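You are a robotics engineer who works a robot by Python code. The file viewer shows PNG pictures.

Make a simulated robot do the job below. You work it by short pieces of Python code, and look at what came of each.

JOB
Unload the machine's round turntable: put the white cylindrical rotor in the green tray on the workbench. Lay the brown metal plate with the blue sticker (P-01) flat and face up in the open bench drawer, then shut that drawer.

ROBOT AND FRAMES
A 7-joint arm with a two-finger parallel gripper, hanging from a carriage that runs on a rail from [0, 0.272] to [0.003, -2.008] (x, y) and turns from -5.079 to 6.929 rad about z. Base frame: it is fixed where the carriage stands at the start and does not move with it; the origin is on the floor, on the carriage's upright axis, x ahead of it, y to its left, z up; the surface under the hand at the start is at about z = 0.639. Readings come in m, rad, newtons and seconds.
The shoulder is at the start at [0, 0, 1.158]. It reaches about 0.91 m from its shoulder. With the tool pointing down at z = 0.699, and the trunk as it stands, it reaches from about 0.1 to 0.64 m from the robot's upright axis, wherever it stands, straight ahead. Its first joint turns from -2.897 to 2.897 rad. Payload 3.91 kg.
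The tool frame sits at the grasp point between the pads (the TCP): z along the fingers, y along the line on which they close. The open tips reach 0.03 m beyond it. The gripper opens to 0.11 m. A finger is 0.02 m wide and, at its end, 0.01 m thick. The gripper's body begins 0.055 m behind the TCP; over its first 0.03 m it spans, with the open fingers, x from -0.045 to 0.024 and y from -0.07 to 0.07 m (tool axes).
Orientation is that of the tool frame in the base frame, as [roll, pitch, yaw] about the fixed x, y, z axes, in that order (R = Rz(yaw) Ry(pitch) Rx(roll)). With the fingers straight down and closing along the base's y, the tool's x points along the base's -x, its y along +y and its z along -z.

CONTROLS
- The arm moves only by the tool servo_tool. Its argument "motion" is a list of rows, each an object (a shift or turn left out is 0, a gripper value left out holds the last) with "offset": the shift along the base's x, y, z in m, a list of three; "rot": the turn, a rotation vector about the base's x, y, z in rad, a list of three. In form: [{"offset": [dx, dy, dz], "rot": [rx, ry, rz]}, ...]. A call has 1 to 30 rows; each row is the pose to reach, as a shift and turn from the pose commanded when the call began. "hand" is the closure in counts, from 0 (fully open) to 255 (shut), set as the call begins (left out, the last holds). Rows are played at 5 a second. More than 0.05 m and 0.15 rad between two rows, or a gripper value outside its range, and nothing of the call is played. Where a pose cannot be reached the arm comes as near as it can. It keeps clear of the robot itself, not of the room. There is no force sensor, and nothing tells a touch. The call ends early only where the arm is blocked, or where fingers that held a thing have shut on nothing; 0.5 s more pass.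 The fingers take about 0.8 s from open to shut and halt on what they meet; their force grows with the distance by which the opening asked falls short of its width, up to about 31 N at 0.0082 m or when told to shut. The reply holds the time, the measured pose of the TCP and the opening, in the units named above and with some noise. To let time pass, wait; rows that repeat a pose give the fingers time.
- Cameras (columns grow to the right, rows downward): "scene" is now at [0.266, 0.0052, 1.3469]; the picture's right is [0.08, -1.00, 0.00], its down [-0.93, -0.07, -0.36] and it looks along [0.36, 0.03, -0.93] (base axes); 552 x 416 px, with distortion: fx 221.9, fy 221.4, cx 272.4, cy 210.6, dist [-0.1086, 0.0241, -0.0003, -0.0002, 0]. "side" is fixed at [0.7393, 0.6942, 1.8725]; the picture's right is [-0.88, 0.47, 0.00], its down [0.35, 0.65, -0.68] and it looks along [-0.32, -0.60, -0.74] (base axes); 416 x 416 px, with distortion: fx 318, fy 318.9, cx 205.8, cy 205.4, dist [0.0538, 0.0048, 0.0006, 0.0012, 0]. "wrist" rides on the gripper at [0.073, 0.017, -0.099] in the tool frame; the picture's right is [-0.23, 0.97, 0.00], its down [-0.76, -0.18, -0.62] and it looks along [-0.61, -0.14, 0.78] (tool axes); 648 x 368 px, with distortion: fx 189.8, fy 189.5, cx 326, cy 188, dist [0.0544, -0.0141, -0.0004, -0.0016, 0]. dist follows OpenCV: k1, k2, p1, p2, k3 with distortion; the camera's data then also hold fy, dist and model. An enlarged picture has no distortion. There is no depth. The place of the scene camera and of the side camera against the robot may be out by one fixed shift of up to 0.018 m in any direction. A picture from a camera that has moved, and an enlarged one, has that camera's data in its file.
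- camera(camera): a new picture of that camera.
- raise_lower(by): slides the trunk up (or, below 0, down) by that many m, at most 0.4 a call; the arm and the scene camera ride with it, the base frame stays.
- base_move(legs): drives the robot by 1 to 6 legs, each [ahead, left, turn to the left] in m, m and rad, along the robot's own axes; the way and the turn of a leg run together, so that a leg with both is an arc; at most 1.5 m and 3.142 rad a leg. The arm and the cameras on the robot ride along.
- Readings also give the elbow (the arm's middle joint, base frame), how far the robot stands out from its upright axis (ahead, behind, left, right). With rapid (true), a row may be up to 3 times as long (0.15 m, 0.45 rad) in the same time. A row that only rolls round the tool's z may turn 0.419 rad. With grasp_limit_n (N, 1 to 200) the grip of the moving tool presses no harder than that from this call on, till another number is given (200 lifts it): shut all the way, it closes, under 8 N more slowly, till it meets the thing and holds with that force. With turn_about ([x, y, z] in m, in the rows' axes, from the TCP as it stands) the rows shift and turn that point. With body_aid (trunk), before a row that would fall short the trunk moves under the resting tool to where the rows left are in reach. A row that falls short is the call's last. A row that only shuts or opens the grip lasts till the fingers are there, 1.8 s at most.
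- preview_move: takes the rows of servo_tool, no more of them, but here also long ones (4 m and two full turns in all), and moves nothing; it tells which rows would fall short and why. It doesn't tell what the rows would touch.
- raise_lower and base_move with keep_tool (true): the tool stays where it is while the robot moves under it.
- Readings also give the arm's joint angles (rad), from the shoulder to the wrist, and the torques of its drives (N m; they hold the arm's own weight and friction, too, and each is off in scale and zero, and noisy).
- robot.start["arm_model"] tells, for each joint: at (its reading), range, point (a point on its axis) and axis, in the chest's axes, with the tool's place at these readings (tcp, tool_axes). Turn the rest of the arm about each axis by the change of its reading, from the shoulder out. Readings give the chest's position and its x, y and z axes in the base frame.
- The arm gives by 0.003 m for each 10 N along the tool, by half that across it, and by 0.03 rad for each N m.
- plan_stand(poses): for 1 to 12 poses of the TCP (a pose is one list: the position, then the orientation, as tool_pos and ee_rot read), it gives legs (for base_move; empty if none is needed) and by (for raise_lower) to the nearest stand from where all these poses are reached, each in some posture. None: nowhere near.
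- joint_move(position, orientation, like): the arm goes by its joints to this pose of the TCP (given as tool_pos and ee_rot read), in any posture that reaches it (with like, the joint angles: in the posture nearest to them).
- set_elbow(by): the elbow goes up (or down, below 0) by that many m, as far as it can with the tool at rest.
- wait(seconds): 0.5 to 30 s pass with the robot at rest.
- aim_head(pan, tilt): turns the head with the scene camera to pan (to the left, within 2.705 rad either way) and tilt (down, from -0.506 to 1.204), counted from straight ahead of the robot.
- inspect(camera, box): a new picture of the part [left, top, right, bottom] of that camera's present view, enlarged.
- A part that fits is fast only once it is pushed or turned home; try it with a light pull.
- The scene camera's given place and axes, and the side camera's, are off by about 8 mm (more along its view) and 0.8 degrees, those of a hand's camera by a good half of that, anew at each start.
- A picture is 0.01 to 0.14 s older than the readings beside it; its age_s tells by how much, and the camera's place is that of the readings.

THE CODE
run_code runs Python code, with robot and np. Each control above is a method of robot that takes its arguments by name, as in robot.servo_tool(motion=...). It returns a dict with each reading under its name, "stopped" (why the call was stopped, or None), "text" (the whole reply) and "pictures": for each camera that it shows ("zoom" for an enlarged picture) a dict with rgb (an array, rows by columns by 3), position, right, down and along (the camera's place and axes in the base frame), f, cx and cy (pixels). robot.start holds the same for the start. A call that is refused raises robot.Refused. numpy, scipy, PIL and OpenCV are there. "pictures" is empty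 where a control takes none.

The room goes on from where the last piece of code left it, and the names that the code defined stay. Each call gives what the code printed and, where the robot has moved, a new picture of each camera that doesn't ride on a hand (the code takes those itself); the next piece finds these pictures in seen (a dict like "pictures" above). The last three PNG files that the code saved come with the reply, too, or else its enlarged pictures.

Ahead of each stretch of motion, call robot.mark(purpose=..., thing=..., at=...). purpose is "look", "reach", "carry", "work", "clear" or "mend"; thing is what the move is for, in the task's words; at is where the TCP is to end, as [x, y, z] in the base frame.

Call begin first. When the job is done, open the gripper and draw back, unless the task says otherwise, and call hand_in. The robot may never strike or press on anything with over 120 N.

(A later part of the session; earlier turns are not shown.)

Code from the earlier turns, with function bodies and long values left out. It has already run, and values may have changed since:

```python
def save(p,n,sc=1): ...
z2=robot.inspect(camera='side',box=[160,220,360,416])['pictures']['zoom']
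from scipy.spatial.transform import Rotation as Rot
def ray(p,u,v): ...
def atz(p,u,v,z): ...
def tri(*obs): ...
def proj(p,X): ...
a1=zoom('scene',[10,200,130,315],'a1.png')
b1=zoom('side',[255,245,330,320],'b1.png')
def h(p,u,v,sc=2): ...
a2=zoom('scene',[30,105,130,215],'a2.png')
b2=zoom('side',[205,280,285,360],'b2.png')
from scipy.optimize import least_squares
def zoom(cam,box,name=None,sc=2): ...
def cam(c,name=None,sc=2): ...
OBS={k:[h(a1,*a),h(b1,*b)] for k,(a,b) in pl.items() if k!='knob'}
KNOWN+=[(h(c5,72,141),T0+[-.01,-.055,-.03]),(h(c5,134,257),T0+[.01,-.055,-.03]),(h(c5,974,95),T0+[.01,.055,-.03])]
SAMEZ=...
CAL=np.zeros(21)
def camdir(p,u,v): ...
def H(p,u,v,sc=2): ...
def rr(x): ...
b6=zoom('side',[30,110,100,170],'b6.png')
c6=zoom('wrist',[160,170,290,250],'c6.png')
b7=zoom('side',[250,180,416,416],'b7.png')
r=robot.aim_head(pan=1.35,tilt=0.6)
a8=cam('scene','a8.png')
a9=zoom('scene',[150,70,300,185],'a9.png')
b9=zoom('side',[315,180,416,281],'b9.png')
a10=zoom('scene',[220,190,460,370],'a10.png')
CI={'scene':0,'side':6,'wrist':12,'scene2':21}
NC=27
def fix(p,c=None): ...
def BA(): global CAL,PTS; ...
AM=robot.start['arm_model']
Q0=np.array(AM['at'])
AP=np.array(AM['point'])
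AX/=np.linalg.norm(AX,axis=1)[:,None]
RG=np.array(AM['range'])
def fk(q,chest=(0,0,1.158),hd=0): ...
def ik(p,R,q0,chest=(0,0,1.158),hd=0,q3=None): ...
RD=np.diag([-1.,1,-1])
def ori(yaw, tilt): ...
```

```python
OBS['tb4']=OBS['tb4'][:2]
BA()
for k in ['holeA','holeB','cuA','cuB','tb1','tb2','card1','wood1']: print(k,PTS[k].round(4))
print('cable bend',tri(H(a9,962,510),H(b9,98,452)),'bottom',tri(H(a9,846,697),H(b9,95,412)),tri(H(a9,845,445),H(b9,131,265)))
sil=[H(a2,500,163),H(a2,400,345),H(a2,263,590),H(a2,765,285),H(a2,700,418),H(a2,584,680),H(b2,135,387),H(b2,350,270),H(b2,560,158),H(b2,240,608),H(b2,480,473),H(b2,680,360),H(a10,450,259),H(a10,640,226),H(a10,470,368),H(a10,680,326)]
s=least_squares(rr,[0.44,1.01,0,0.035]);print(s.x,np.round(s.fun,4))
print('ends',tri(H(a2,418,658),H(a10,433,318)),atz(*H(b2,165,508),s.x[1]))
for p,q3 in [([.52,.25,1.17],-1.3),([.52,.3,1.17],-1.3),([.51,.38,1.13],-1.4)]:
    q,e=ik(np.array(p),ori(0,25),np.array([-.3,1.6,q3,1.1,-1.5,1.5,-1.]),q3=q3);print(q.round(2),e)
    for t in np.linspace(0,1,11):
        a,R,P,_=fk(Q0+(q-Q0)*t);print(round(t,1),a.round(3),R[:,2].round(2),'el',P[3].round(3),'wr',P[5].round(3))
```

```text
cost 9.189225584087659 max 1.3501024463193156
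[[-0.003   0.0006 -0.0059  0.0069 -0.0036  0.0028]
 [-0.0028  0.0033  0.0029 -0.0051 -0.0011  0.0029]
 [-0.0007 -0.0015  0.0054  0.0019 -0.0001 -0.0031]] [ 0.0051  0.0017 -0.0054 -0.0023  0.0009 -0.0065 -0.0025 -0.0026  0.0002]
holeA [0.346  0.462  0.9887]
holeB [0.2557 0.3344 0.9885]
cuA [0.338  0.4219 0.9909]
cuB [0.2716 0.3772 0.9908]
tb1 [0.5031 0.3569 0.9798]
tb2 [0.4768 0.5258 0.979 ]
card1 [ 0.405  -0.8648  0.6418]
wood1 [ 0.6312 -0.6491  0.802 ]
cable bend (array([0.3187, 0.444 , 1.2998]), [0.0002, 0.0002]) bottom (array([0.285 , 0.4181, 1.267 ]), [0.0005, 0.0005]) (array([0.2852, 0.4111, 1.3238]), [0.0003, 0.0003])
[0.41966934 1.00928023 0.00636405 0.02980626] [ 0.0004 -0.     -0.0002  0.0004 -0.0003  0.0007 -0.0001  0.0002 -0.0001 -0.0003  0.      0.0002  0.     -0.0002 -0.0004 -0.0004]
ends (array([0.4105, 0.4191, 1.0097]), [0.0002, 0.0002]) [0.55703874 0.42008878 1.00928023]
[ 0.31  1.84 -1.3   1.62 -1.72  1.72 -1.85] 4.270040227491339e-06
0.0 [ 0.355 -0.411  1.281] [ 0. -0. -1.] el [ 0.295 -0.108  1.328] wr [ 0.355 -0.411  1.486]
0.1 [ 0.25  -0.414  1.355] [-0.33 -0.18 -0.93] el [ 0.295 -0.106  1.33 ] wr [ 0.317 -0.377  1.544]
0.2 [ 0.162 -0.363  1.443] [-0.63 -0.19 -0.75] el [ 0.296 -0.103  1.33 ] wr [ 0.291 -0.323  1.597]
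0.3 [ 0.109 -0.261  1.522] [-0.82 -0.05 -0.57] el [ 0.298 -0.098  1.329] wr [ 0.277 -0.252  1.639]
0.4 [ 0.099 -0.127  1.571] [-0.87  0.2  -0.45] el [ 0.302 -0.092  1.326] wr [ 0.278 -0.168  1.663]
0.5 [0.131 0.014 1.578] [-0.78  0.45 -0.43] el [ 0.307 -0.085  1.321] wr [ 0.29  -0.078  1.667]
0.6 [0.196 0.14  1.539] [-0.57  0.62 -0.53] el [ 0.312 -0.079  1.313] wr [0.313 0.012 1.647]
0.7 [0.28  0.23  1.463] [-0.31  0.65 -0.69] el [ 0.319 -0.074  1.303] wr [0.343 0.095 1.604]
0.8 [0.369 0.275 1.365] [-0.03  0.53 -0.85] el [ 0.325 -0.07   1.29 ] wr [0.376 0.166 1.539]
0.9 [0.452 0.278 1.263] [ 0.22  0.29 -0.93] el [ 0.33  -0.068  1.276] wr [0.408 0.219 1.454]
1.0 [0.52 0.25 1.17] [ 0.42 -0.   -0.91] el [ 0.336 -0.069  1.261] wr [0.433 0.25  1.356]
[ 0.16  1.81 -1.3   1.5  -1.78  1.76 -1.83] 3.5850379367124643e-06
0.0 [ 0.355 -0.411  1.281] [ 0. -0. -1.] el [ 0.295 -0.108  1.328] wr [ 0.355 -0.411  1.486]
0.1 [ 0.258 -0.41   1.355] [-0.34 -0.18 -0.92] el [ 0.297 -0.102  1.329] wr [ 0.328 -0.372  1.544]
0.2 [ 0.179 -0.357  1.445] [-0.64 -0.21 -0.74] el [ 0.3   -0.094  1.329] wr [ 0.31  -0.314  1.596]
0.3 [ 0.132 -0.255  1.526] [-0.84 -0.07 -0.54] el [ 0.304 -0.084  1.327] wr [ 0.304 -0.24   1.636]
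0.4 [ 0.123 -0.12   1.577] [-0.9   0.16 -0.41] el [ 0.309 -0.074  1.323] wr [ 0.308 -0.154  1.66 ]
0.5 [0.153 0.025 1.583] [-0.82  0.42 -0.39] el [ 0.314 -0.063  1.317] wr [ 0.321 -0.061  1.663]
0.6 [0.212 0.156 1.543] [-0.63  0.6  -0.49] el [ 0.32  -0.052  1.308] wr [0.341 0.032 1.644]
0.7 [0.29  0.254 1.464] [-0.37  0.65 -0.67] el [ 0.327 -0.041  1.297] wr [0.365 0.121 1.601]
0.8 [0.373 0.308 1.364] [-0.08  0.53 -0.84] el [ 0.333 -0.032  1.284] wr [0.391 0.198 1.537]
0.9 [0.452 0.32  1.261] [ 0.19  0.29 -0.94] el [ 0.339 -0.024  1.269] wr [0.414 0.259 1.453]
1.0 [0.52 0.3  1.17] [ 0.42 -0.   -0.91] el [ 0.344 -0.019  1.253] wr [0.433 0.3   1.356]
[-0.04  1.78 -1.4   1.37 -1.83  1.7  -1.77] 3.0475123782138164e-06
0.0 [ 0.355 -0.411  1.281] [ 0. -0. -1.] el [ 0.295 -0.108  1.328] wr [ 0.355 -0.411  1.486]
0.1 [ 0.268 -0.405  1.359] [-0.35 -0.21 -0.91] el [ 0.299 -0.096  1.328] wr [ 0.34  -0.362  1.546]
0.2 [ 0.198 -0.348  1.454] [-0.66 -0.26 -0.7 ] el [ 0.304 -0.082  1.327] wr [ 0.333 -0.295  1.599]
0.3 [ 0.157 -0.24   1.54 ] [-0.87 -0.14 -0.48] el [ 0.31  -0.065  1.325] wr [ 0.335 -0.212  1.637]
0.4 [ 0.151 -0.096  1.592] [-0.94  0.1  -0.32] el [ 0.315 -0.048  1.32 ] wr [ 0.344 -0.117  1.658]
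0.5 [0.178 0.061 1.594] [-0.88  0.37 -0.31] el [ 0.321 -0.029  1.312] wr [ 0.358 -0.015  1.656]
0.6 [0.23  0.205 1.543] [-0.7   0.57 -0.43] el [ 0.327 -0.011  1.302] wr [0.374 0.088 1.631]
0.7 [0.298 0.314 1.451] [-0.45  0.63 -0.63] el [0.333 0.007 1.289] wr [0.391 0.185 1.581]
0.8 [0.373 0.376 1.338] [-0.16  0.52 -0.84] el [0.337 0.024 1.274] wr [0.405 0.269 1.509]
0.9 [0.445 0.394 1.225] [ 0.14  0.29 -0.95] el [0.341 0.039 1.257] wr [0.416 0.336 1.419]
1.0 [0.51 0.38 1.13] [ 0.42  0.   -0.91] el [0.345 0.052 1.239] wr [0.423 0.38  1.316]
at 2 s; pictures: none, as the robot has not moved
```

```python
pc=(PTS['holeA']+PTS['holeB'])/2;u=PTS['cuA']-PTS['cuB'];u[2]=0;u/=np.linalg.norm(u);v=np.array([-u[1],u[0],0]);print(pc,np.degrees(np.arctan2(u[1],u[0])))
def onplane(q,P,n):
    o,d=ray(*q);return o+d*((P-o)@n)/(d@n)
for q in [H(a1,607,90),H(a1,640,240),H(a1,708,560)]: print('side bottom',onplane(q,pc-0.038*v,v).round(4))
for q in [H(b1,200,686),H(b1,390,777)]: print('end bottom',onplane(q,pc+0.087*u,u).round(4))
def vline(A,B):
    N=[];b=[]
    for q1,q2 in (A,B):
        o,d1=ray(*q1);_,d2=ray(*q2);n=np.cross(d1,d2);n/=np.linalg.norm(n);N.append(n);b.append(n@o)
    return [np.linalg.solve(np.array(N+[[0,0,1]]),b+[z]).round(3) for z in (1.0,1.3)]
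print('rod',vline((H(a8,262,200),H(a8,392,580)),(H(b7,765,205),H(b7,620,395))))
print('column corner',tri(H(a9,214,500),H(b9,735,310)))
for q in [(262,200),(392,580),(341,275),(305,275),(182,285),(222,262),(310,503)]:
    o,d=ray(*H(a8,*q));print(q,[(o+d*(y-o[1])/d[1]).round(3) for y in (0.4,0.48)])
def Rz(a): return Rot.from_euler('z',a,degrees=True).as_matrix()
def Rx(a): return Rot.from_euler('x',a,degrees=True).as_matrix()
BOX={'sensor':([.234,.409,1.262],[.288,.465,1.37]),'lens':([.25,.425,1.25],[.272,.45,1.27]),'cable':([.286,.435,1.293],[.324,.55,1.33]),'column':([-.05,.44,.6],[.17,.6,2]),
'fixture':([.385,.22,.97],[.61,.335,1.07]),'bench':([.498,-2,.77],[1.2,.2,.802]),'ctrl':([.72,-.40,.8],[.9,-.06,.95]),'divider':([.29,.5,.97],[.305,.72,1.052])}
def bd(P,b):
    lo,hi=np.array(b);return np.linalg.norm(np.maximum(0,np.maximum(lo-P,P-hi)),axis=-1)
def clear(q,ch):
    a,R,P,A=fk(q,ch);t=np.linspace(0,1,15)[:,None]
    parts={'upper':(P[1]+(P[3]-P[1])*t,.06),'elbow':(P[3][None],.07),'fore':(P[3]+(P[5]-P[3])*t,.052),'wrist':(P[5][None],.057),'hand':(P[5]+R[:,2]*.1*t,.055)}
    o=[(round(float(bd(X,b).min()-r),3),k,n) for k,(X,r) in parts.items() for n,b in BOX.items()]
    return min(o)
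RC=np.array([.4838,.4197,1.0093]);RG1=Rx(12)@RD
G1=RC-0.015*RG1[:,2]
RT=Rz(-90)@Rx(14)@RD
RP=ori(34,22);GP=pc*[1,1,0]+[0,0,.984]-0.03*RP[:,2]
for name,p,R,ch in [('rotor',G1,RG1,(0,-.08,1.158)),('lift',G1-.11*RG1[:,2],RG1,(0,-.08,1.158)),('tray',np.array([.725,-.903,.835])-.015*RT[:,2],RT,(0,-.903,1.158)),('plate',GP,RP,(0,-.25,1.158)),('platelift',GP-.05*RP[:,2],RP,(0,-.25,1.158)),('drawer',[.355,-.594,.672],ori(0,22),(0,-.25,1.158)),('push0',[.13,-.63,.72],ori(0,50),(0,-.25,1.158)),('push1',[.46,-.63,.72],ori(0,50),(0,-.25,1.158))]:
    for q3 in (0.8,1.57,2.2):
        q,e=ik(np.array(p),R,np.array([-.5,1.6,q3,.8,1.5,1.5,1.]),ch,q3=q3);_,_,P,_=fk(q,ch);print(name,q.round(2),round(e,4),'elbow',P[3].round(3),'wrist',P[5].round(3),clear(q,ch))
```

```text
[0.30086991 0.39821158 0.98856665] 33.90710933985108
side bottom [0.3804 0.4059 0.9782]
side bottom [0.339  0.3781 0.9783]
side bottom [0.2611 0.3257 0.979 ]
end bottom [0.3863 0.4271 0.9796]
end bottom [0.3577 0.4697 0.9785]
rod [array([0.104, 0.491, 1.   ]), array([0.097, 0.494, 1.3  ])]
column corner (array([0.1421, 0.4927, 1.3037]), [0.0055, 0.0055])
(262, 200) [array([0.127, 0.4  , 1.37 ]), array([0.1  , 0.48 , 1.363])]
(392, 580) [array([0.134, 0.4  , 1.023]), array([0.109, 0.48 , 0.92 ])]
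(341, 275) [array([0.161, 0.4  , 1.323]), array([0.144, 0.48 , 1.303])]
(305, 275) [array([0.14 , 0.4  , 1.326]), array([0.117, 0.48 , 1.306])]
(182, 285) [array([0.066, 0.4  , 1.327]), array([0.023, 0.48 , 1.308])]
(222, 262) [array([0.094, 0.4  , 1.338]), array([0.058, 0.48 , 1.322])]
(310, 503) [array([0.09, 0.4 , 1.14]), array([0.053, 0.48 , 1.069])]
rotor [-1.34  1.79  1.73  1.31  1.65  1.42  3.  ] 0.0784 elbow [0.117 0.25  1.23 ] wrist [0.458 0.306 1.207] (-0.012, 'hand', 'fixture')
rotor [-1.32  1.84  1.8   1.31  1.59  1.36  3.  ] 0.0779 elbow [0.12  0.246 1.244] wrist [0.459 0.306 1.206] (-0.013, 'hand', 'fixture')
rotor [-1.31  1.88  1.86  1.31  1.54  1.32  3.  ] 0.078 elbow [0.122 0.242 1.255] wrist [0.459 0.306 1.204] (-0.014, 'hand', 'fixture')
lift [-1.34  1.85  1.52  1.3   1.62  1.63  3.  ] 0.0843 elbow [0.115 0.243 1.259] wrist [0.456 0.283 1.311] (0.091, 'hand', 'fixture')
lift [-1.34  1.89  1.58  1.3   1.57  1.59  3.  ] 0.0841 elbow [0.115 0.239 1.271] wrist [0.457 0.282 1.309] (0.089, 'hand', 'fixture')
lift [-1.33  1.93  1.63  1.3   1.53  1.55  3.  ] 0.0843 elbow [0.115 0.235 1.281] wrist [0.457 0.282 1.308] (0.088, 'hand', 'fixture')
tray [-0.26  1.15  0.8   0.73  2.48  1.45 -1.82] 0.0 elbow [ 0.331 -0.843  1.036] wrist [ 0.672 -0.903  1.048] (0.094, 'hand', 'bench')
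tray [-0.02  1.41  1.57  0.03  1.58  1.2  -1.59] 0.0174 elbow [ 0.352 -0.934  1.102] wrist [ 0.693 -0.903  1.048] (0.093, 'hand', 'bench')
tray [-0.29  1.62  2.2   0.73  1.14  0.98 -1.94] 0.0 elbow [ 0.35  -0.829  1.153] wrist [ 0.672 -0.903  1.048] (0.094, 'hand', 'bench')
plate [-1.79  1.57  1.45  1.25  1.7   1.28  3.  ] 0.0361 elbow [-0.04   0.105  1.162] wrist [0.234 0.314 1.199] (0.057, 'wrist', 'sensor')
plate [-1.79  1.66  1.58  1.24  1.57  1.18  3.  ] 0.035 elbow [-0.041  0.104  1.189] wrist [0.234 0.315 1.198] (0.057, 'wrist', 'sensor')
plate [-1.79  1.74  1.7   1.25  1.47  1.1   3.  ] 0.0358 elbow [-0.038  0.101  1.212] wrist [0.235 0.314 1.197] (0.058, 'wrist', 'sensor')
platelift [-1.82  1.6   1.37  1.29  1.68  1.37  3.  ] 0.0339 elbow [-0.053  0.103  1.176] wrist [0.218 0.307 1.245] (0.048, 'wrist', 'sensor')
platelift [-1.84  1.69  1.5   1.29  1.56  1.27  3.  ] 0.0331 elbow [-0.056  0.1    1.204] wrist [0.219 0.307 1.244] (0.048, 'wrist', 'sensor')
platelift [-1.84  1.77  1.61  1.29  1.45  1.19  3.  ] 0.0341 elbow [-0.056  0.096  1.228] wrist [0.22  0.306 1.243] (0.049, 'wrist', 'sensor')
drawer [-0.14  0.65  1.55  1.63  2.86  1.58  1.7 ] 0.0051 elbow [ 0.218 -0.257  0.875] wrist [ 0.283 -0.597  0.864] (0.124, 'hand', 'bench')
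drawer [-0.16  0.66  1.59  1.64  2.86  1.57  1.68] 0.0001 elbow [ 0.221 -0.253  0.877] wrist [ 0.278 -0.594  0.862] (0.127, 'hand', 'bench')
drawer [0.11 1.37 2.2  1.64 2.27 1.14 1.03] 0.0 elbow [ 0.338 -0.319  1.064] wrist [ 0.278 -0.594  0.862] (0.127, 'hand', 'bench')
push0 [0.59 1.1  2.08 1.81 2.61 2.01 0.54] 0.0051 elbow [ 0.239 -0.448  0.981] wrist [-0.024 -0.633  0.853] (0.245, 'elbow', 'bench')
push0 [0.6  1.11 2.09 1.82 2.59 2.01 0.52] 0.002 elbow [ 0.239 -0.452  0.985] wrist [-0.026 -0.631  0.852] (0.247, 'elbow', 'bench')
push0 [0.7  1.26 2.2  1.82 2.39 1.9  0.36] 0.0 elbow [ 0.234 -0.488  1.03 ] wrist [-0.027 -0.63   0.852] (0.279, 'elbow', 'bench')
push1 [0.1  1.12 1.91 1.44 2.86 1.43 1.22] 0.0061 elbow [ 0.31  -0.315  0.992] wrist [ 0.306 -0.634  0.856] (0.061, 'hand', 'bench')
push1 [0.1  1.13 1.93 1.44 2.86 1.43 1.2 ] 0.002 elbow [ 0.311 -0.315  0.995] wrist [ 0.304 -0.631  0.853] (0.063, 'hand', 'bench')
push1 [0.23 1.36 2.2  1.45 2.62 1.32 0.94] 0.0 elbow [ 0.328 -0.356  1.063] wrist [ 0.303 -0.63   0.852] (0.063, 'hand', 'bench')
at 2 s; pictures: none, as the robot has not moved
```

```python
FL=np.diag([-1.,-1,1])
RG1=Rx(12)@RD@FL;G1=RC-0.015*RG1[:,2]
RT=Rz(-90)@Rx(14)@RD@FL
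RP=ori(33.9,22)@FL;GP=pc*[1,1,0]+[0,0,.984]-0.03*RP[:,2]
for name,p,R,ch in [('rotor',G1,RG1,(0,-.08,1.158)),('lift',G1-.11*RG1[:,2],RG1,(0,-.08,1.158)),('tray',np.array([.725,-.903,.835])-.015*RT[:,2],RT,(0,-.903,1.158)),('plate',GP,RP,(0,-.25,1.158)),('platelift',GP-.05*RP[:,2],RP,(0,-.25,1.158)),('drawer',[.355,-.594,.672],ori(0,22)@FL,(0,-.25,1.158)),('push0',[.13,-.63,.72],ori(0,50)@FL,(0,-.25,1.158)),('push1',[.46,-.63,.72],ori(0,50)@FL,(0,-.25,1.158))]:
    for q3 in (0.8,1.57,2.2):
        q,e=ik(np.array(p),R,np.array([-.5,1.6,q3,.8,1.5,1.5,0.]),ch,q3=q3);_,_,P,_=fk(q,ch);print(name,q.round(2),round(e,4),'elbow',P[3].round(3),'wrist',P[5].round(3),clear(q,ch))
from scipy.interpolate import PchipInterpolator,CubicSpline
from scipy.spatial.transform import Slerp
def state(r):
    global LAST,CP,CR
    LAST=r;CP=np.array(r['tool_pos']);CR=Rot.from_euler('xyz',r['ee_rot']).as_matrix()
state(r)
def path(wps,step=0.04,astep=0.12,ease=(True,True),p0=None,R0=None):
    p0=CP if p0 is None else p0;R0=CR if R0 is None else R0
    P=np.array([p0]+[w[0] for w in wps],float);Rs=Rot.from_matrix([R0]+[w[1] for w in wps])
    d=np.maximum(np.linalg.norm(np.diff(P,axis=0),axis=1)/step,(Rs[1:]*Rs[:-1].inv()).magnitude()/astep)
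    k=np.r_[0,np.cumsum(d)];f=PchipInterpolator(k,P);g=Slerp(k,Rs)
    t=np.linspace(0,k[-1],800);Pt=f(t);Rt=g(t)
    c=np.r_[0,np.cumsum(np.maximum(np.linalg.norm(np.diff(Pt,axis=0),axis=1)/step,(Rt[1:]*Rt[:-1].inv()).magnitude()/astep))]
    n=max(1,int(np.ceil(c[-1])))
    while True:
        w=np.ones(n)
        for i,e in enumerate((.4,.75)):
            if i<n and ease[0]: w[i]=min(w[i],e)
            if i<n and ease[1]: w[-1-i]=min(w[-1-i],e)
        if w.sum()>=c[-1]: break
        n+=1
    tt=np.clip(np.interp(np.cumsum(w)/w.sum()*c[-1],c,t),0,k[-1])
    return f(tt),g(tt).as_matrix()
def rows(PR,p0=None,R0=None):
    p0=CP if p0 is None else p0;R0=CR if R0 is None else R0
    return [{'offset':(p-p0).tolist(),'rot':Rot.from_matrix(R@R0.T).as_rotvec().tolist()} for p,R in zip(*PR)]
def check(PR,ch=None,q3s=(0.9,1.57,2.1),q=None):
    ch=LAST['chest position'] if ch is None else ch
    for q3 in q3s:
        qq=np.array(LAST['joint angles']) if q is None else q;o=[]
        for i,(p,R) in enumerate(zip(*PR)):
            qq,e=ik(p,R,qq,ch,q3=q3);o.append((clear(qq,ch),i,round(e,4)))
        print('q3',q3,'n',len(o),'min',min(o),'maxerr',max(x[2] for x in o),qq.round(2))
PRE1=G1-.105*RG1[:,2]
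p0=CP+[0,-.08,0]
PR=path([([.56,-.22,1.19],Rz(55)@RD),([.59,.10,1.14],Rx(5)@Rz(120)@RD),(PRE1,RG1)],step=.048,astep=.14,p0=p0)
print(len(PR[0]));check(PR,(0,-.08,1.158))
print(robot.preview_move(motion=rows(PR,p0))['text'])
```

```text
rotor [-1.06  1.37  0.8   0.87  2.47  1.88  0.49] 0.0 elbow [0.197 0.215 1.112] wrist [0.484 0.374 1.224] (0.027, 'hand', 'fixture')
rotor [-1.18  1.68  1.57  0.87  1.69  1.58  0.32] 0.0 elbow [0.169 0.233 1.197] wrist [0.484 0.374 1.224] (0.027, 'hand', 'fixture')
rotor [-1.1   1.94  2.2   0.87  1.07  1.3   0.37] 0.0 elbow [0.182 0.208 1.265] wrist [0.484 0.374 1.224] (0.027, 'hand', 'fixture')
lift [-1.03  1.56  0.81  0.83  2.37  2.01  0.47] 0.0001 elbow [0.207 0.211 1.178] wrist [0.484 0.351 1.332] (0.088, 'fore', 'sensor')
lift [-1.15  1.86  1.57  0.83  1.56  1.7   0.33] 0.0 elbow [0.173 0.216 1.258] wrist [0.484 0.351 1.332] (0.08, 'fore', 'sensor')
lift [-1.07  2.1   2.2   0.83  0.97  1.45  0.41] 0.0 elbow [0.181 0.184 1.318] wrist [0.484 0.351 1.332] (0.093, 'fore', 'sensor')
tray [-0.26  1.15  0.8   0.73  2.48  1.45  1.33] 0.0 elbow [ 0.331 -0.843  1.036] wrist [ 0.672 -0.903  1.048] (0.094, 'hand', 'bench')
tray [-0.36  1.4   1.57  0.73  1.78  1.22  1.17] 0.0 elbow [ 0.341 -0.813  1.097] wrist [ 0.672 -0.903  1.048] (0.094, 'hand', 'bench')
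tray [-0.29  1.62  2.2   0.73  1.14  0.98  1.2 ] 0.0 elbow [ 0.35  -0.829  1.153] wrist [ 0.672 -0.903  1.048] (0.094, 'hand', 'bench')
plate [-1.57  1.27  0.8   1.06  2.2   1.64  0.2 ] 0.0 elbow [0.026 0.097 1.076] wrist [0.228 0.349 1.202] (0.028, 'wrist', 'sensor')
plate [-1.73  1.65  1.57  1.06  1.47  1.23  0.08] 0.0 elbow [-0.019  0.106  1.186] wrist [0.228 0.349 1.202] (0.028, 'wrist', 'sensor')
plate [-1.62  1.97  2.2   1.06  0.79  0.91  0.25] 0.0 elbow [0.013 0.087 1.276] wrist [0.228 0.349 1.202] (0.028, 'wrist', 'sensor')
platelift [-1.62  1.32  0.8   1.12  2.14  1.72  0.16] 0.0 elbow [0.011 0.102 1.095] wrist [0.212 0.339 1.248] (0.018, 'wrist', 'sensor')
platelift [-1.78  1.74  1.57  1.12  1.4   1.26  0.07] 0.0 elbow [-0.038  0.101  1.217] wrist [0.212 0.339 1.248] (0.018, 'wrist', 'sensor')
platelift [-1.67  2.08  2.2   1.12  0.72  0.94  0.27] 0.0 elbow [-0.001  0.073  1.311] wrist [0.212 0.339 1.248] (0.018, 'wrist', 'sensor')
drawer [-0.14  0.65  1.55  1.63  2.86  1.58 -1.44] 0.0051 elbow [ 0.218 -0.257  0.875] wrist [ 0.283 -0.597  0.864] (0.124, 'hand', 'bench')
drawer [-0.16  0.66  1.59  1.64  2.86  1.57 -1.46] 0.0001 elbow [ 0.221 -0.253  0.877] wrist [ 0.278 -0.594  0.862] (0.127, 'hand', 'bench')
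drawer [ 0.11  1.36  2.2   1.64  2.27  1.14 -2.11] 0.0 elbow [ 0.338 -0.319  1.064] wrist [ 0.278 -0.594  0.862] (0.127, 'hand', 'bench')
push0 [ 0.59  1.1   2.08  1.81  2.61  2.01 -2.6 ] 0.0051 elbow [ 0.239 -0.448  0.981] wrist [-0.024 -0.633  0.853] (0.245, 'elbow', 'bench')
push0 [ 0.6   1.11  2.09  1.82  2.59  2.01 -2.62] 0.002 elbow [ 0.239 -0.452  0.985] wrist [-0.026 -0.631  0.852] (0.247, 'elbow', 'bench')
push0 [ 0.7   1.26  2.2   1.82  2.4   1.9  -2.78] 0.0 elbow [ 0.234 -0.487  1.028] wrist [-0.027 -0.63   0.852] (0.277, 'elbow', 'bench')
push1 [ 0.1   1.12  1.91  1.44  2.86  1.43 -1.92] 0.0061 elbow [ 0.31  -0.315  0.992] wrist [ 0.306 -0.634  0.856] (0.061, 'hand', 'bench')
push1 [ 0.1   1.13  1.93  1.44  2.86  1.43 -1.94] 0.002 elbow [ 0.311 -0.315  0.995] wrist [ 0.304 -0.631  0.853] (0.063, 'hand', 'bench')
push1 [ 0.22  1.36  2.2   1.45  2.62  1.32 -2.2 ] 0.0 elbow [ 0.328 -0.356  1.062] wrist [ 0.303 -0.63   0.852] (0.063, 'hand', 'bench')
25
q3 0.9 n 25 min ((0.085, 'fore', 'sensor'), 24, np.float64(0.0)) maxerr 0.0022 [-1.06  1.58  0.9   0.83  2.27  1.97  0.44]
q3 1.57 n 25 min ((0.078, 'fore', 'sensor'), 24, np.float64(0.0)) maxerr 0.0003 [-1.15  1.85  1.57  0.83  1.56  1.69  0.33]
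q3 2.1 n 25 min ((0.089, 'fore', 'sensor'), 24, np.float64(0.0)) maxerr 0.0023 [-1.09  2.06  2.1   0.83  1.06  1.47  0.39]
every row is in reach
at 2 s; pictures: scene, side
```

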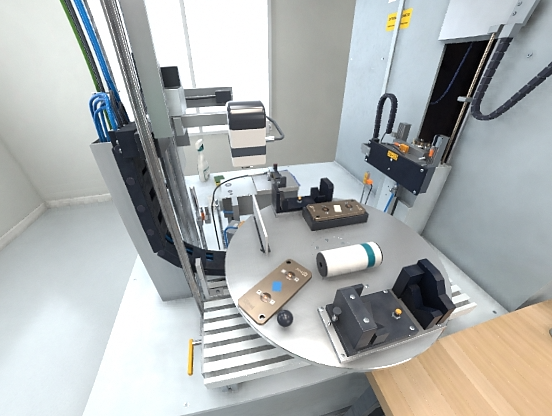

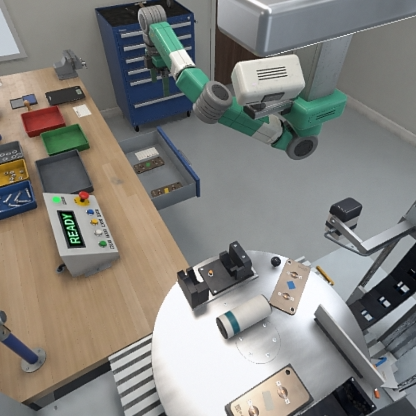

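```python
def cnt(w): return int(round(255*(1-w/0.11)))
def show(r):
    print({k:r[k] for k in ('stopped','time','tool_pos','ee_rot','gripper_width','joint angles','joint torques','elbow','chest position','robot x, y, heading') if k in r})
def go(PR,**kw):
    global CP,CR
    r=robot.servo_tool(motion=rows(PR),**kw);state(r);show(r)
    e=np.linalg.norm(CP-PR[0][-1]);ea=Rot.from_matrix(CR@PR[1][-1].T).magnitude();print('err',(CP-PR[0][-1]).round(4),round(ea,4))
    if r['stopped'] or e>0.004: print(r['text'])
    else: CP=np.array(PR[0][-1]);CR=np.array(PR[1][-1])
    return r
PRE1=G1-.12*RG1[:,2]
robot.mark(purpose='reach',thing='white cylindrical rotor',at=G1.tolist())
r=robot.base_move(legs=[[0,-0.08,0]]);state(r);show(r)
PR=path([([.56,-.22,1.19],Rz(55)@RD),([.59,.10,1.155],Rx(5)@Rz(120)@RD),(PRE1,RG1)],step=.048,astep=.14)
t=robot.preview_move(motion=rows(PR))['text'];print(t)
if t.startswith('every'):
    r=go(PR,hand=cnt(.086));print(r['pictures'].keys())
    w1=cam('wrist','w1.png')
```

```text
{'stopped': None, 'time': 3.1, 'tool_pos': [0.3553, -0.4906, 1.2806], 'ee_rot': [-3.141, 0.0, -3.14], 'gripper_width': 0.1099, 'joint angles': [0.237, 2.04, 1.286, 1.11, 1.241, 2.011, 1.651], 'joint torques': [2.07, 19.56, -5.88, 0.55, -0.26, 0.01, -0.36], 'elbow': [0.2951, -0.1886, 1.3266], 'chest position': [-0.0, -0.0789, 1.1575], 'robot x, y, heading': [-0.0002, -0.0782, -0.002]}
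every row is in reach
{'stopped': None, 'time': 8.6, 'tool_pos': [0.4835, 0.3914, 1.142], 'ee_rot': [-2.935, 0.002, -0.003], 'gripper_width': 0.0858, 'joint angles': [-1.143, 1.857, 1.531, 0.812, 1.588, 1.728, 0.346], 'joint torques': [2.23, 23.78, -5.07, 0.88, 0.04, -0.09, -0.37], 'elbow': [0.177, 0.2139, 1.2583], 'chest position': [-0.0, -0.0792, 1.1574], 'robot x, y, heading': [-0.0002, -0.0785, -0.002]}
err [-0.0003 -0.0002  0.0007] 0.0046
dict_keys([])
at 9 s; pictures: scene, side, w1.png
```

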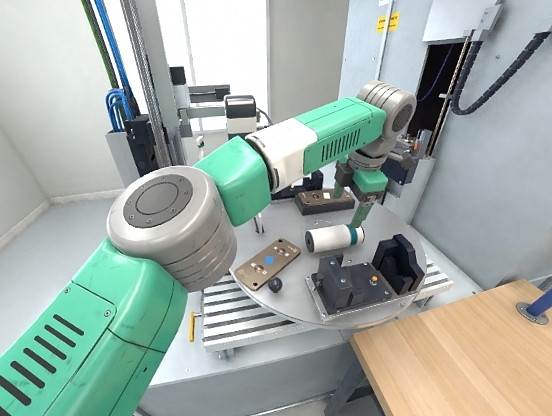

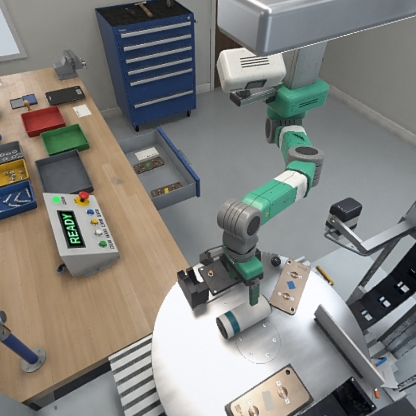

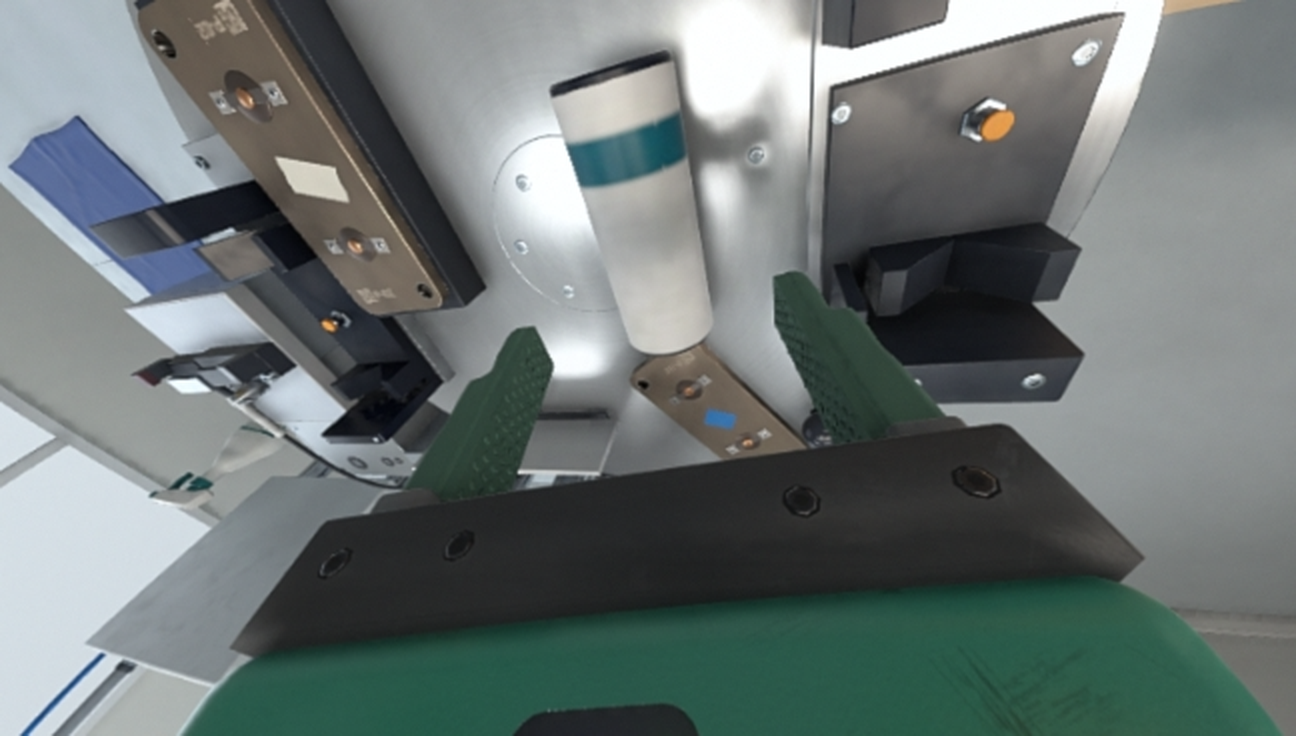

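```python
w2=zoom('wrist',[200,10,560,240],'w2.png')
b13=zoom('side',[220,255,290,325],'b13.png')
a13=zoom('scene',[320,160,410,240],'a13.png');a13['cam']='scene2'
S1=(np.array(LAST['tool_pos']),Rot.from_euler('xyz',LAST['ee_rot']).as_matrix(),LAST['gripper_width'])
for k in ['tb1','tb2','tb3','tb4','fb1','holeA','cuA','cuB']: print(k,(proj(fix(w2),PTS[k])[0]*2+.5).round(1))
def tips(S):
    p,R,w=S;return {(sx,sy,o):p+R@[sx*.01,sy*(w/2+o*.01),.03] for sx in(-1,1) for sy in(-1,1) for o in (0,1)}
for k,X in tips(S1).items(): print(k,[(proj(fix(p),X)[0]*2+.5).round(1) for p in (w2,b13,a13)])
```

```text
tb1 [657.  220.5]
tb2 [272.8 363.9]
tb3 [279.6 262.5]
tb4 [347.7 435.1]
fb1 [793.4 158. ]
holeA [470.5 588.9]
cuA [546.2 600.3]
cuB [643.5 684.4]
(-1, -1, 0) [array([320.7, 556.8]), array([423.5, 552.6]), array([218.2, 399.1])]
(-1, -1, 1) [array([283.2, 563.9]), array([451.5, 587.7]), array([201.9, 371.9])]
(-1, 1, 0) [array([673.1, 489.9]), array([203.7, 276.1]), array([376.8, 664.7])]
(-1, 1, 1) [array([718. , 481.3]), array([180.2, 246.5]), array([397.8, 699.8])]
(1, -1, 0) [array([287.8, 488.6]), array([342.3, 595.8]), array([293.9, 390. ])]
(1, -1, 1) [array([247.5, 497. ]), array([369.7, 631.7]), array([276.8, 363. ])]
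(1, 1, 0) [array([669.3, 409.4]), array([127. , 314.1]), array([460.3, 652.4])]
(1, 1, 1) [array([718.4, 399.2]), array([104., 284.]), array([482.4, 687.2])]
at 9 s; pictures: w2.png, b13.png, a13.png
```

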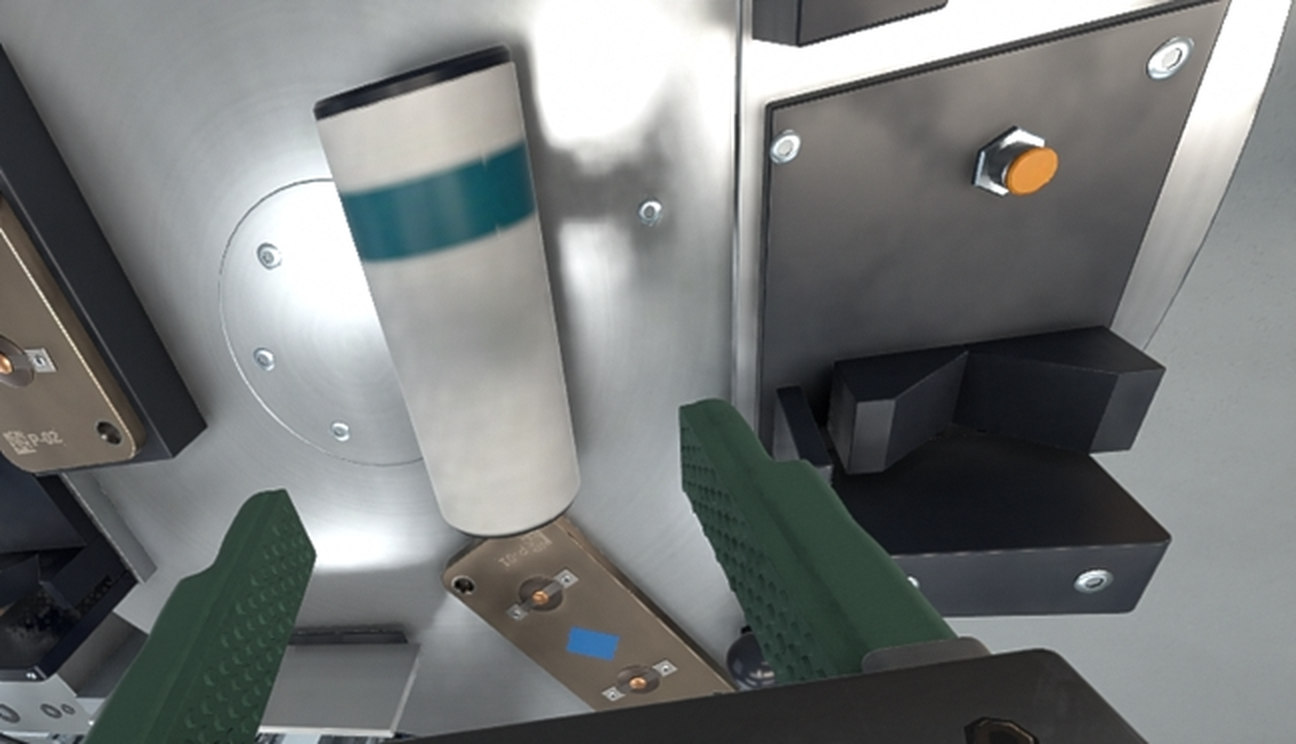

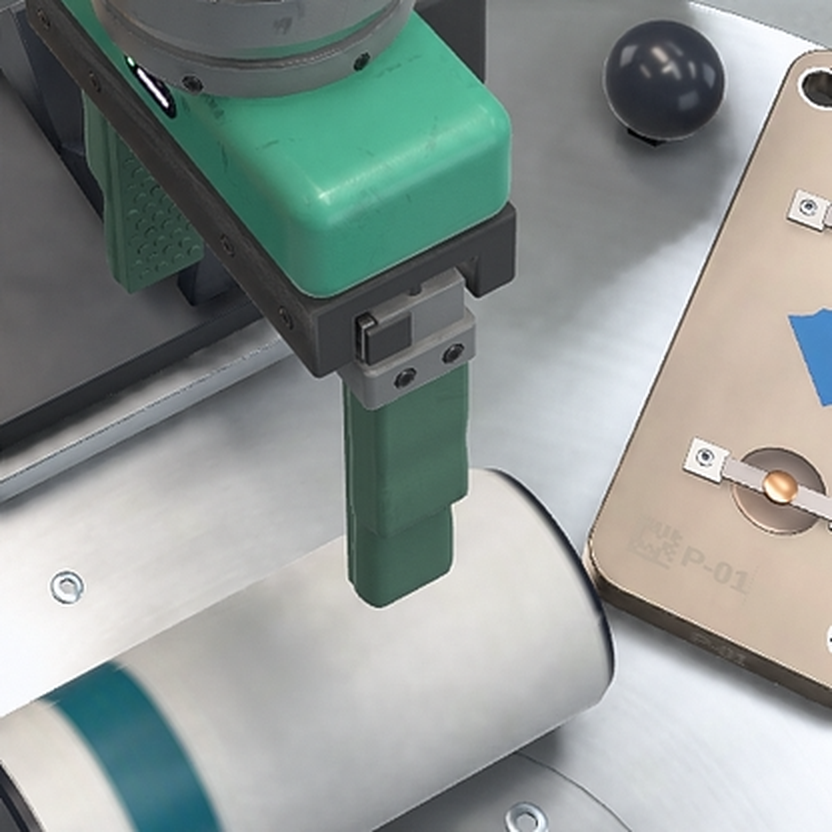

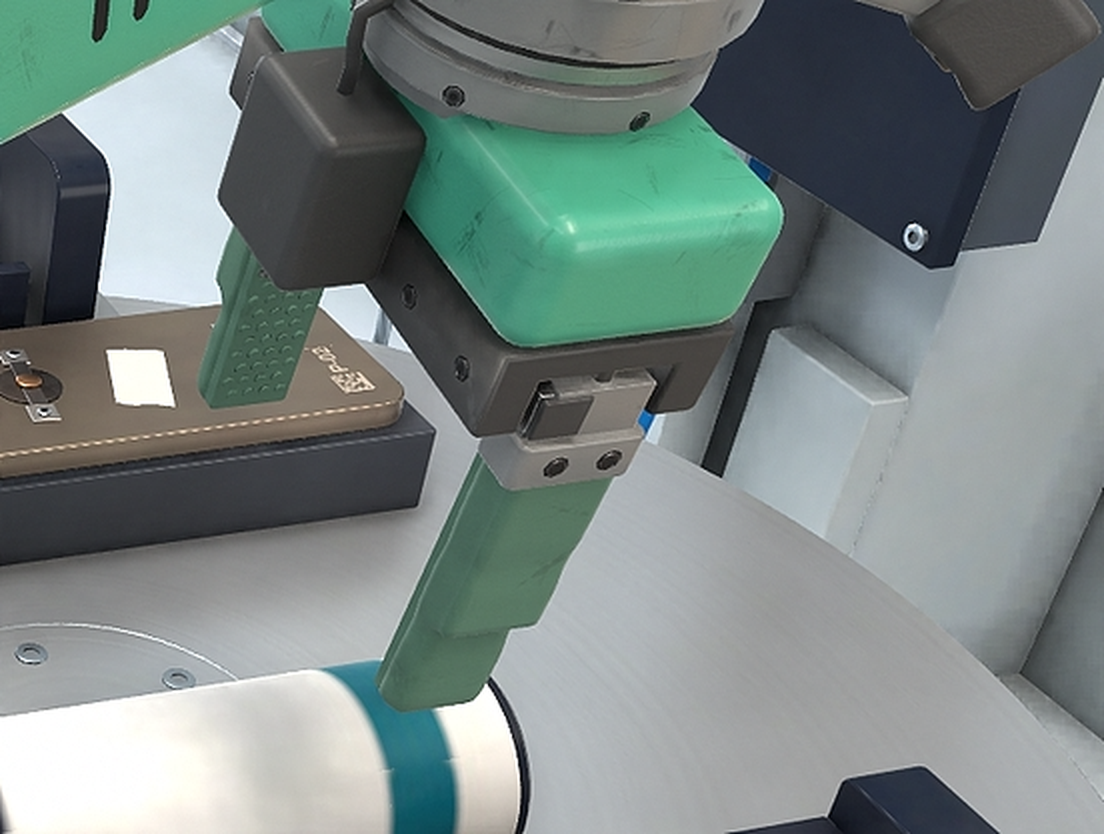

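```python
NC=33;CI['scene3']=27;a13['cam']='scene3'
for k,q in {'tb1':(650,211),'tb2':(264,358),'tb3':(269,255),'tb4':(340,430),'fb1':(785,146),'holeA':(462,585),'cuA':(540,596),'cuB':(639,682),'s1':(517,612),'s2':(566,579),'s4':(666,668)}.items(): OBS[k].append(h(w2,*q))
OBS['tb2'].append(h(a13,31,653));OBS['tb3'].append(h(a13,178,679))
OBS['fb2']=[h(w2,1170,58),h(a10,850,612)];OBS['ft']=[h(w2,1094,580),h(a10,637,566),h(a2,925,599)]
OBS['p2cu']=[h(a13,29,381),h(a10,453,87),h(w2,4,365)]
p,R,w=S1
KNOWN+=[(h(b13,167,276),p+R@[0,w/2+.0005,.03]),(h(b13,413,591),p+R@[0,-w/2-.01,.03]),(h(a13,247,404),p+R@[0,-w/2-.0005,.03]),(h(a13,437,708),p+R@[0,w/2+.01,.03])]
BA()
for k in ['holeA','holeB','cuA','cuB','tb1','tb2','tb3','tb4','card1','wood1']: print(k,PTS[k].round(4),tri(*[(fix(p),a,b) for p,a,b in OBS[k]])[1])
for (p,a,b),X in KNOWN:
    o,d=ray(fix(p),a,b);e=(X-o)-d*((X-o)@d);print(p['cam'],e.round(4))
sil=[H(a2,500,163),H(a2,400,345),H(a2,263,590),H(a2,765,285),H(a2,700,418),H(a2,584,680),H(b2,135,387),H(b2,350,270),H(b2,560,158),H(b2,240,608),H(b2,480,473),H(b2,680,360),H(a10,450,259),H(a10,640,226),H(a10,470,368),H(a10,680,326),H(w2,318,125),H(w2,444,518),H(w2,514,65),H(w2,579,480)]
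s=least_squares(rr,[0.44,1.01,0,0.035]);print(s.x,np.round(s.fun,4))
print('ends',tri(H(a2,418,658),H(a10,433,318)),atz(*H(b2,165,508),s.x[1]))
```

```text
cost 13.376386533221032 max 1.562174120685434
[[-0.0035  0.0006 -0.0061  0.006  -0.0046  0.0052]
 [-0.0041  0.0045 -0.0014 -0.0057  0.0008  0.0045]
 [-0.0009 -0.0013  0.0062  0.0027 -0.0007 -0.0009]] [ 0.0065  0.0018 -0.0047 -0.003   0.0017 -0.0065  0.0027 -0.001   0.0025 -0.0013 -0.0003 -0.0016 -0.0007 -0.0013  0.0018]
holeA [0.3484 0.4663 0.9878] [0.0003, 0.0007, 0.0002, 0.0008]
holeB [0.2572 0.3376 0.9877] [0.0002, 0.0001, 0.0002]
cuA [0.3402 0.4255 0.9902] [0.0004, 0.0003, 0.0004, 0.0002]
cuB [0.2732 0.3805 0.9902] [0.0002, 0.0004, 0.0002, 0.0003]
tb1 [0.5059 0.3594 0.9791] [0.0003, 0.0, 0.0003, 0.0001]
tb2 [0.48   0.5291 0.979 ] [0.0003, 0.0002, 0.0003, 0.0002]
tb3 [0.5191 0.5065 0.979 ] [0.0003, 0.0003, 0.0002, 0.0002]
tb4 [0.4409 0.5066 0.9789] [0.0002, 0.0002, 0.0003]
card1 [ 0.4044 -0.8655  0.6396] [0.0004, 0.0004]
wood1 [ 0.6318 -0.6503  0.7998] [0.0009, 0.0005, 0.0006]
side [-0.0002  0.0001 -0.    ]
side [-0.0002 -0.0001  0.0003]
wrist [-0.0006  0.0001 -0.0004]
wrist [ 0.0004  0.0005 -0.0001]
wrist [ 0.0001 -0.0002  0.    ]
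side [ 0.0001  0.0006 -0.0003]
side [-0.0001  0.0001  0.    ]
scene3 [ 0.0003 -0.0001  0.0001]
scene3 [-0.0003  0.0003  0.    ]
[0.42277561 1.00879913 0.00173898 0.02988083] [ 0.0006  0.0001 -0.0001  0.0004 -0.0002  0.0008 -0.0002  0.0002  0.0001 -0.0001  0.0001  0.0001  0.0001  0.0001 -0.0002 -0.0005 -0.0007 -0.0001  0.
 -0.0004]
ends (array([0.413 , 0.4223, 1.0092]), [0.0002, 0.0002]) [0.56002806 0.42292819 1.00879913]
at 9 s; pictures: none, as the robot has not moved
```

```python
RC=np.array([.4865,.4228,1.0088]);G1=RC-0.015*RG1[:,2]
robot.mark(purpose='reach',thing='white cylindrical rotor',at=G1.tolist())
PR=path([(G1-.06*RG1[:,2],RG1),(G1,RG1)],step=.028)
t=robot.preview_move(motion=rows(PR))['text'];print(t)
if t.startswith('every'):
    r=go(PR)
    if not r['stopped']:
        r=go(([G1],[RG1]),hand=255)
    w3=cam('wrist','w3.png')
```

```text
every row is in reach
{'stopped': None, 'time': 10.5, 'tool_pos': [0.4864, 0.4201, 1.0232], 'ee_rot': [-2.935, 0.0, -0.003], 'gripper_width': 0.0858, 'joint angles': [-1.168, 1.691, 1.604, 0.834, 1.655, 1.559, 0.34], 'joint torques': [2.04, 24.47, -5.18, 1.52, -0.03, -0.09, -0.4], 'elbow': [0.1738, 0.2308, 1.2011], 'chest position': [-0.0, -0.0791, 1.1574], 'robot x, y, heading': [-0.0002, -0.0785, -0.002]}
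err [-0.0001  0.0004 -0.0003] 0.0041
{'stopped': None, 'time': 11.6, 'tool_pos': [0.4856, 0.4193, 1.0233], 'ee_rot': [-2.93, 0.0, -0.005], 'gripper_width': 0.0595, 'joint angles': [-1.168, 1.693, 1.606, 0.833, 1.656, 1.557, 0.34], 'joint torques': [2.15, 24.99, -5.71, 1.37, -0.12, -0.11, -0.36], 'elbow': [0.1738, 0.2308, 1.2011], 'chest position': [-0.0, -0.0791, 1.1574], 'robot x, y, heading': [-0.0002, -0.0785, -0.002]}
err [-0.0009 -0.0004 -0.0002] 0.0054
at 12 s; pictures: scene, side, w3.png
```

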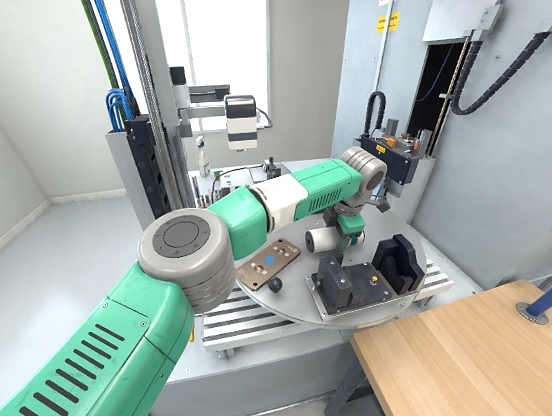

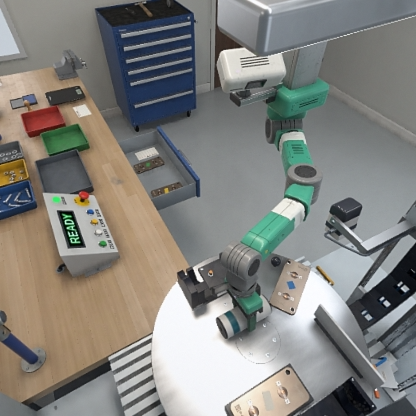

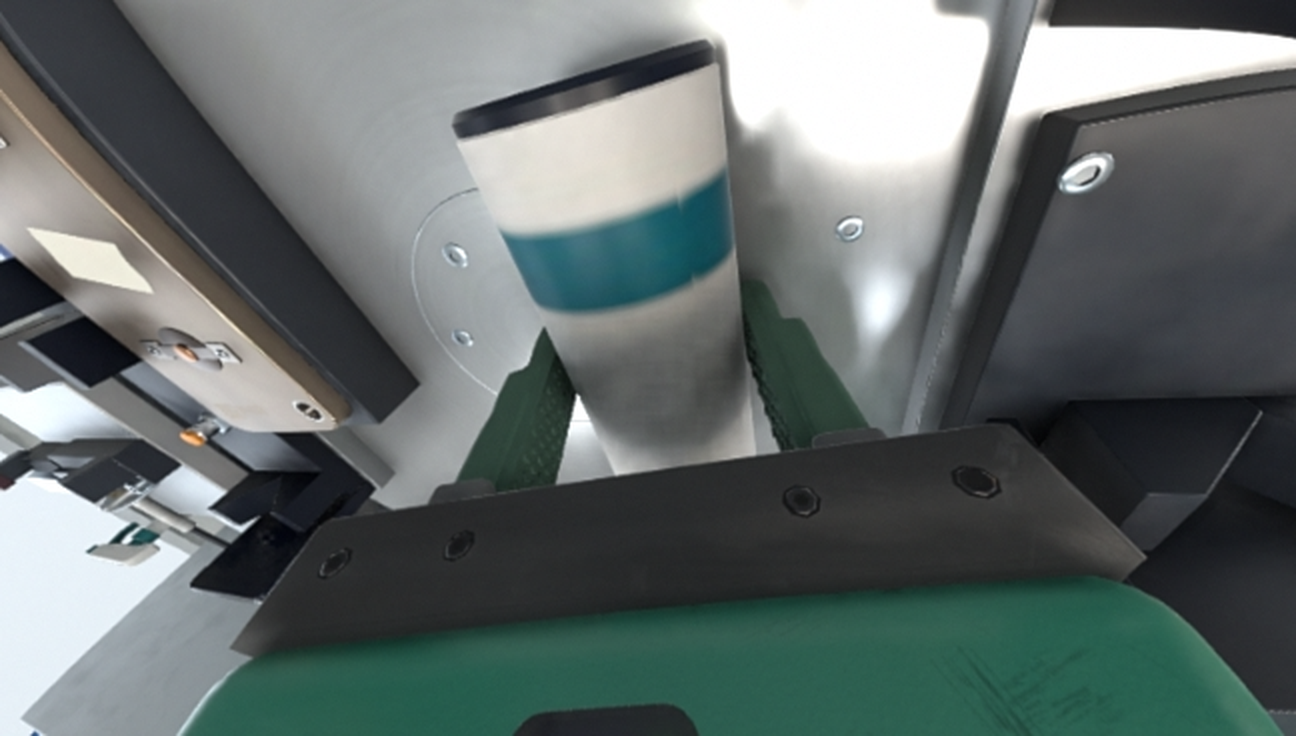

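```python
t1=tri(H(b6,574,219),H(c6,322,298));t2=tri(H(b6,214,587),H(c6,977,534));zt=(t1[0][2]+t2[0][2])/2
TC=np.array([atz(*H(b6,*q),zt) for q in [(574,219),(214,587),(122,347),(694,443)]]);print(TC.round(4),TC.mean(0))
robot.mark(purpose='carry',thing='white cylindrical rotor',at=[.724,-.904,.849])
PR=path([(G1+[0,-.003,.03],RG1),(G1+[.004,-.025,.125],RG1)],step=.035)
t=robot.preview_move(motion=rows(PR))['text'];print(t)
if t.startswith('every'):
    r=go(PR);w4=cam('wrist','w4.png')
```

```text
[[ 0.6474 -1.0069  0.8387]
 [ 0.8451 -0.8068  0.8387]
 [ 0.85   -1.0026  0.8387]
 [ 0.6425 -0.8093  0.8387]] [ 0.74625122 -0.90640432  0.8387    ]
every row is in reach
{'stopped': 'stopped in row 6: the held thing left the tool; the commanded pose is now the measured one', 'time': 13.4, 'tool_pos': [0.4892, 0.3973, 1.1371], 'ee_rot': [-2.935, -0.002, -0.005], 'gripper_width': 0.0002, 'joint angles': [-1.11, 1.85, 1.55, 0.747, 1.588, 1.714, 0.38], 'joint torques': [2.25, 24.24, -4.6, 0.91, -0.01, -0.03, -0.33], 'elbow': [0.1837, 0.2099, 1.2566], 'chest position': [0.0001, -0.0791, 1.1574], 'robot x, y, heading': [-0.0002, -0.0785, -0.002]}
err [-0.0013  0.0026 -0.0114] 0.0061
time: 13.4
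tool_pos: [0.4892, 0.3973, 1.1371]
ee_rot: [-2.935, -0.002, -0.005]
gripper_width: 0.0002
joint angles: [-1.11, 1.85, 1.55, 0.747, 1.588, 1.714, 0.38]
joint torques: [2.25, 24.24, -4.6, 0.91, -0.01, -0.03, -0.33]
elbow: [0.1837, 0.2099, 1.2566]
joints allow a turn about the tool's z of: [2.618, -3.316]
trunk travel left (down, up): [-0.08, 0.5]
robot x, y, heading: [-0.0002, -0.0785, -0.002]
stands out: [0.59, 0.095, 0.521, 0.095]
chest position: [0.0001, -0.0791, 1.1574]
chest axes: [[1.0, -0.0001, 0.0002], [0.0001, 1.0, 0.0], [-0.0002, 0.0, 1.0]]
head pan, tilt: [1.347, 0.6]
stopped in row 6: the held thing left the tool; the commanded pose is now the measured one
at 13 s; pictures: scene, side, w4.png
```

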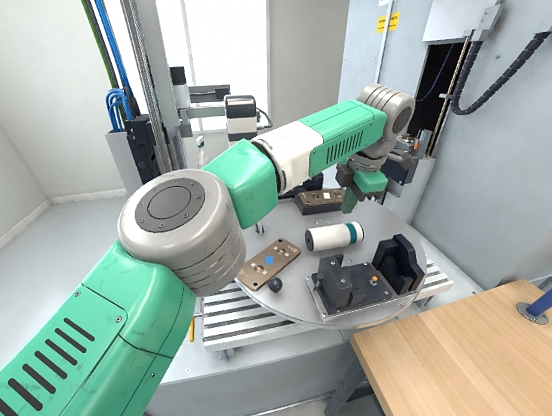

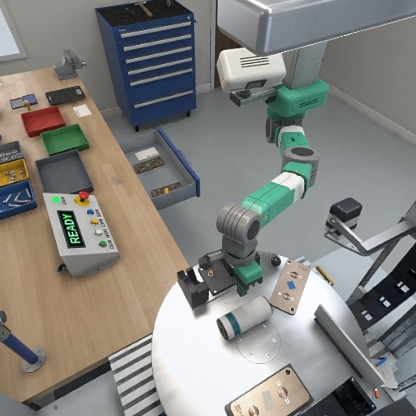

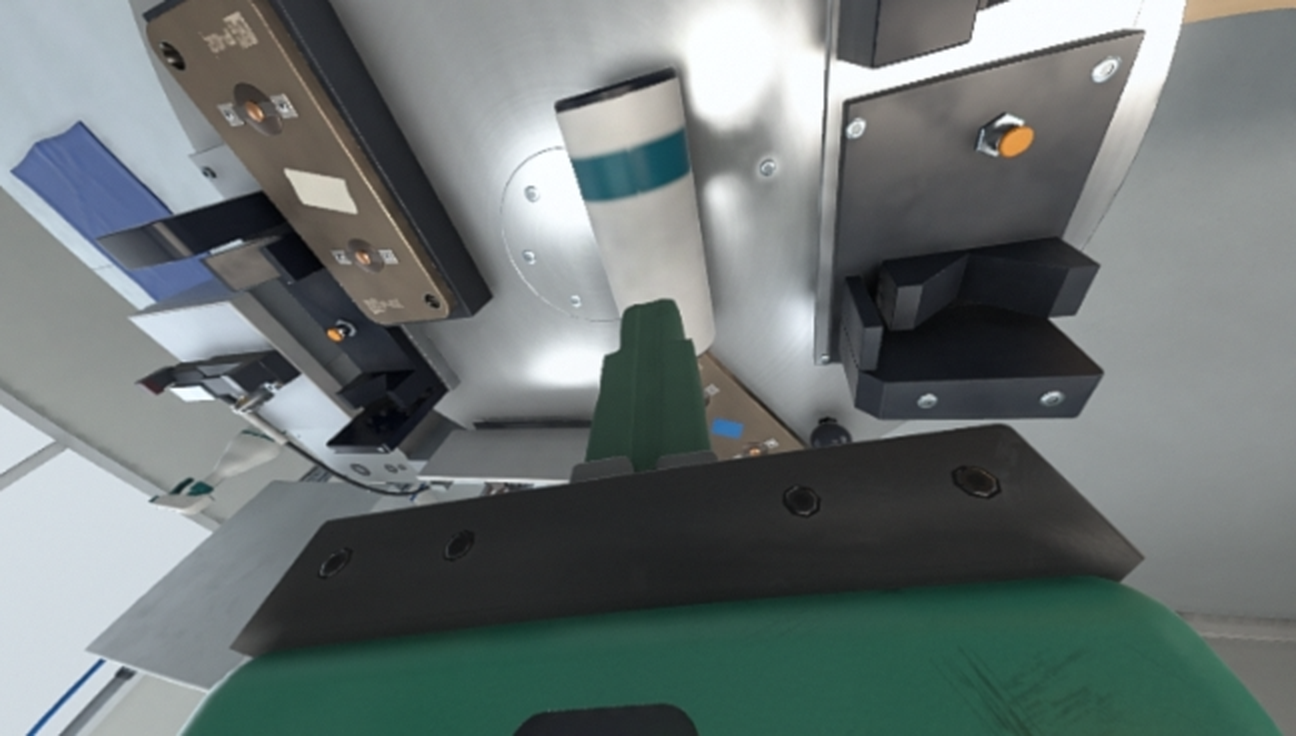

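```python
b14=zoom('side',[205,280,285,360],'b14.png')
a14=zoom('scene',[290,195,390,270],'a14.png');a14['cam']='scene3'
w5=zoom('wrist',[200,10,560,240],'w5.png')
```

```text
at 13 s; pictures: b14.png, a14.png, w5.png
```

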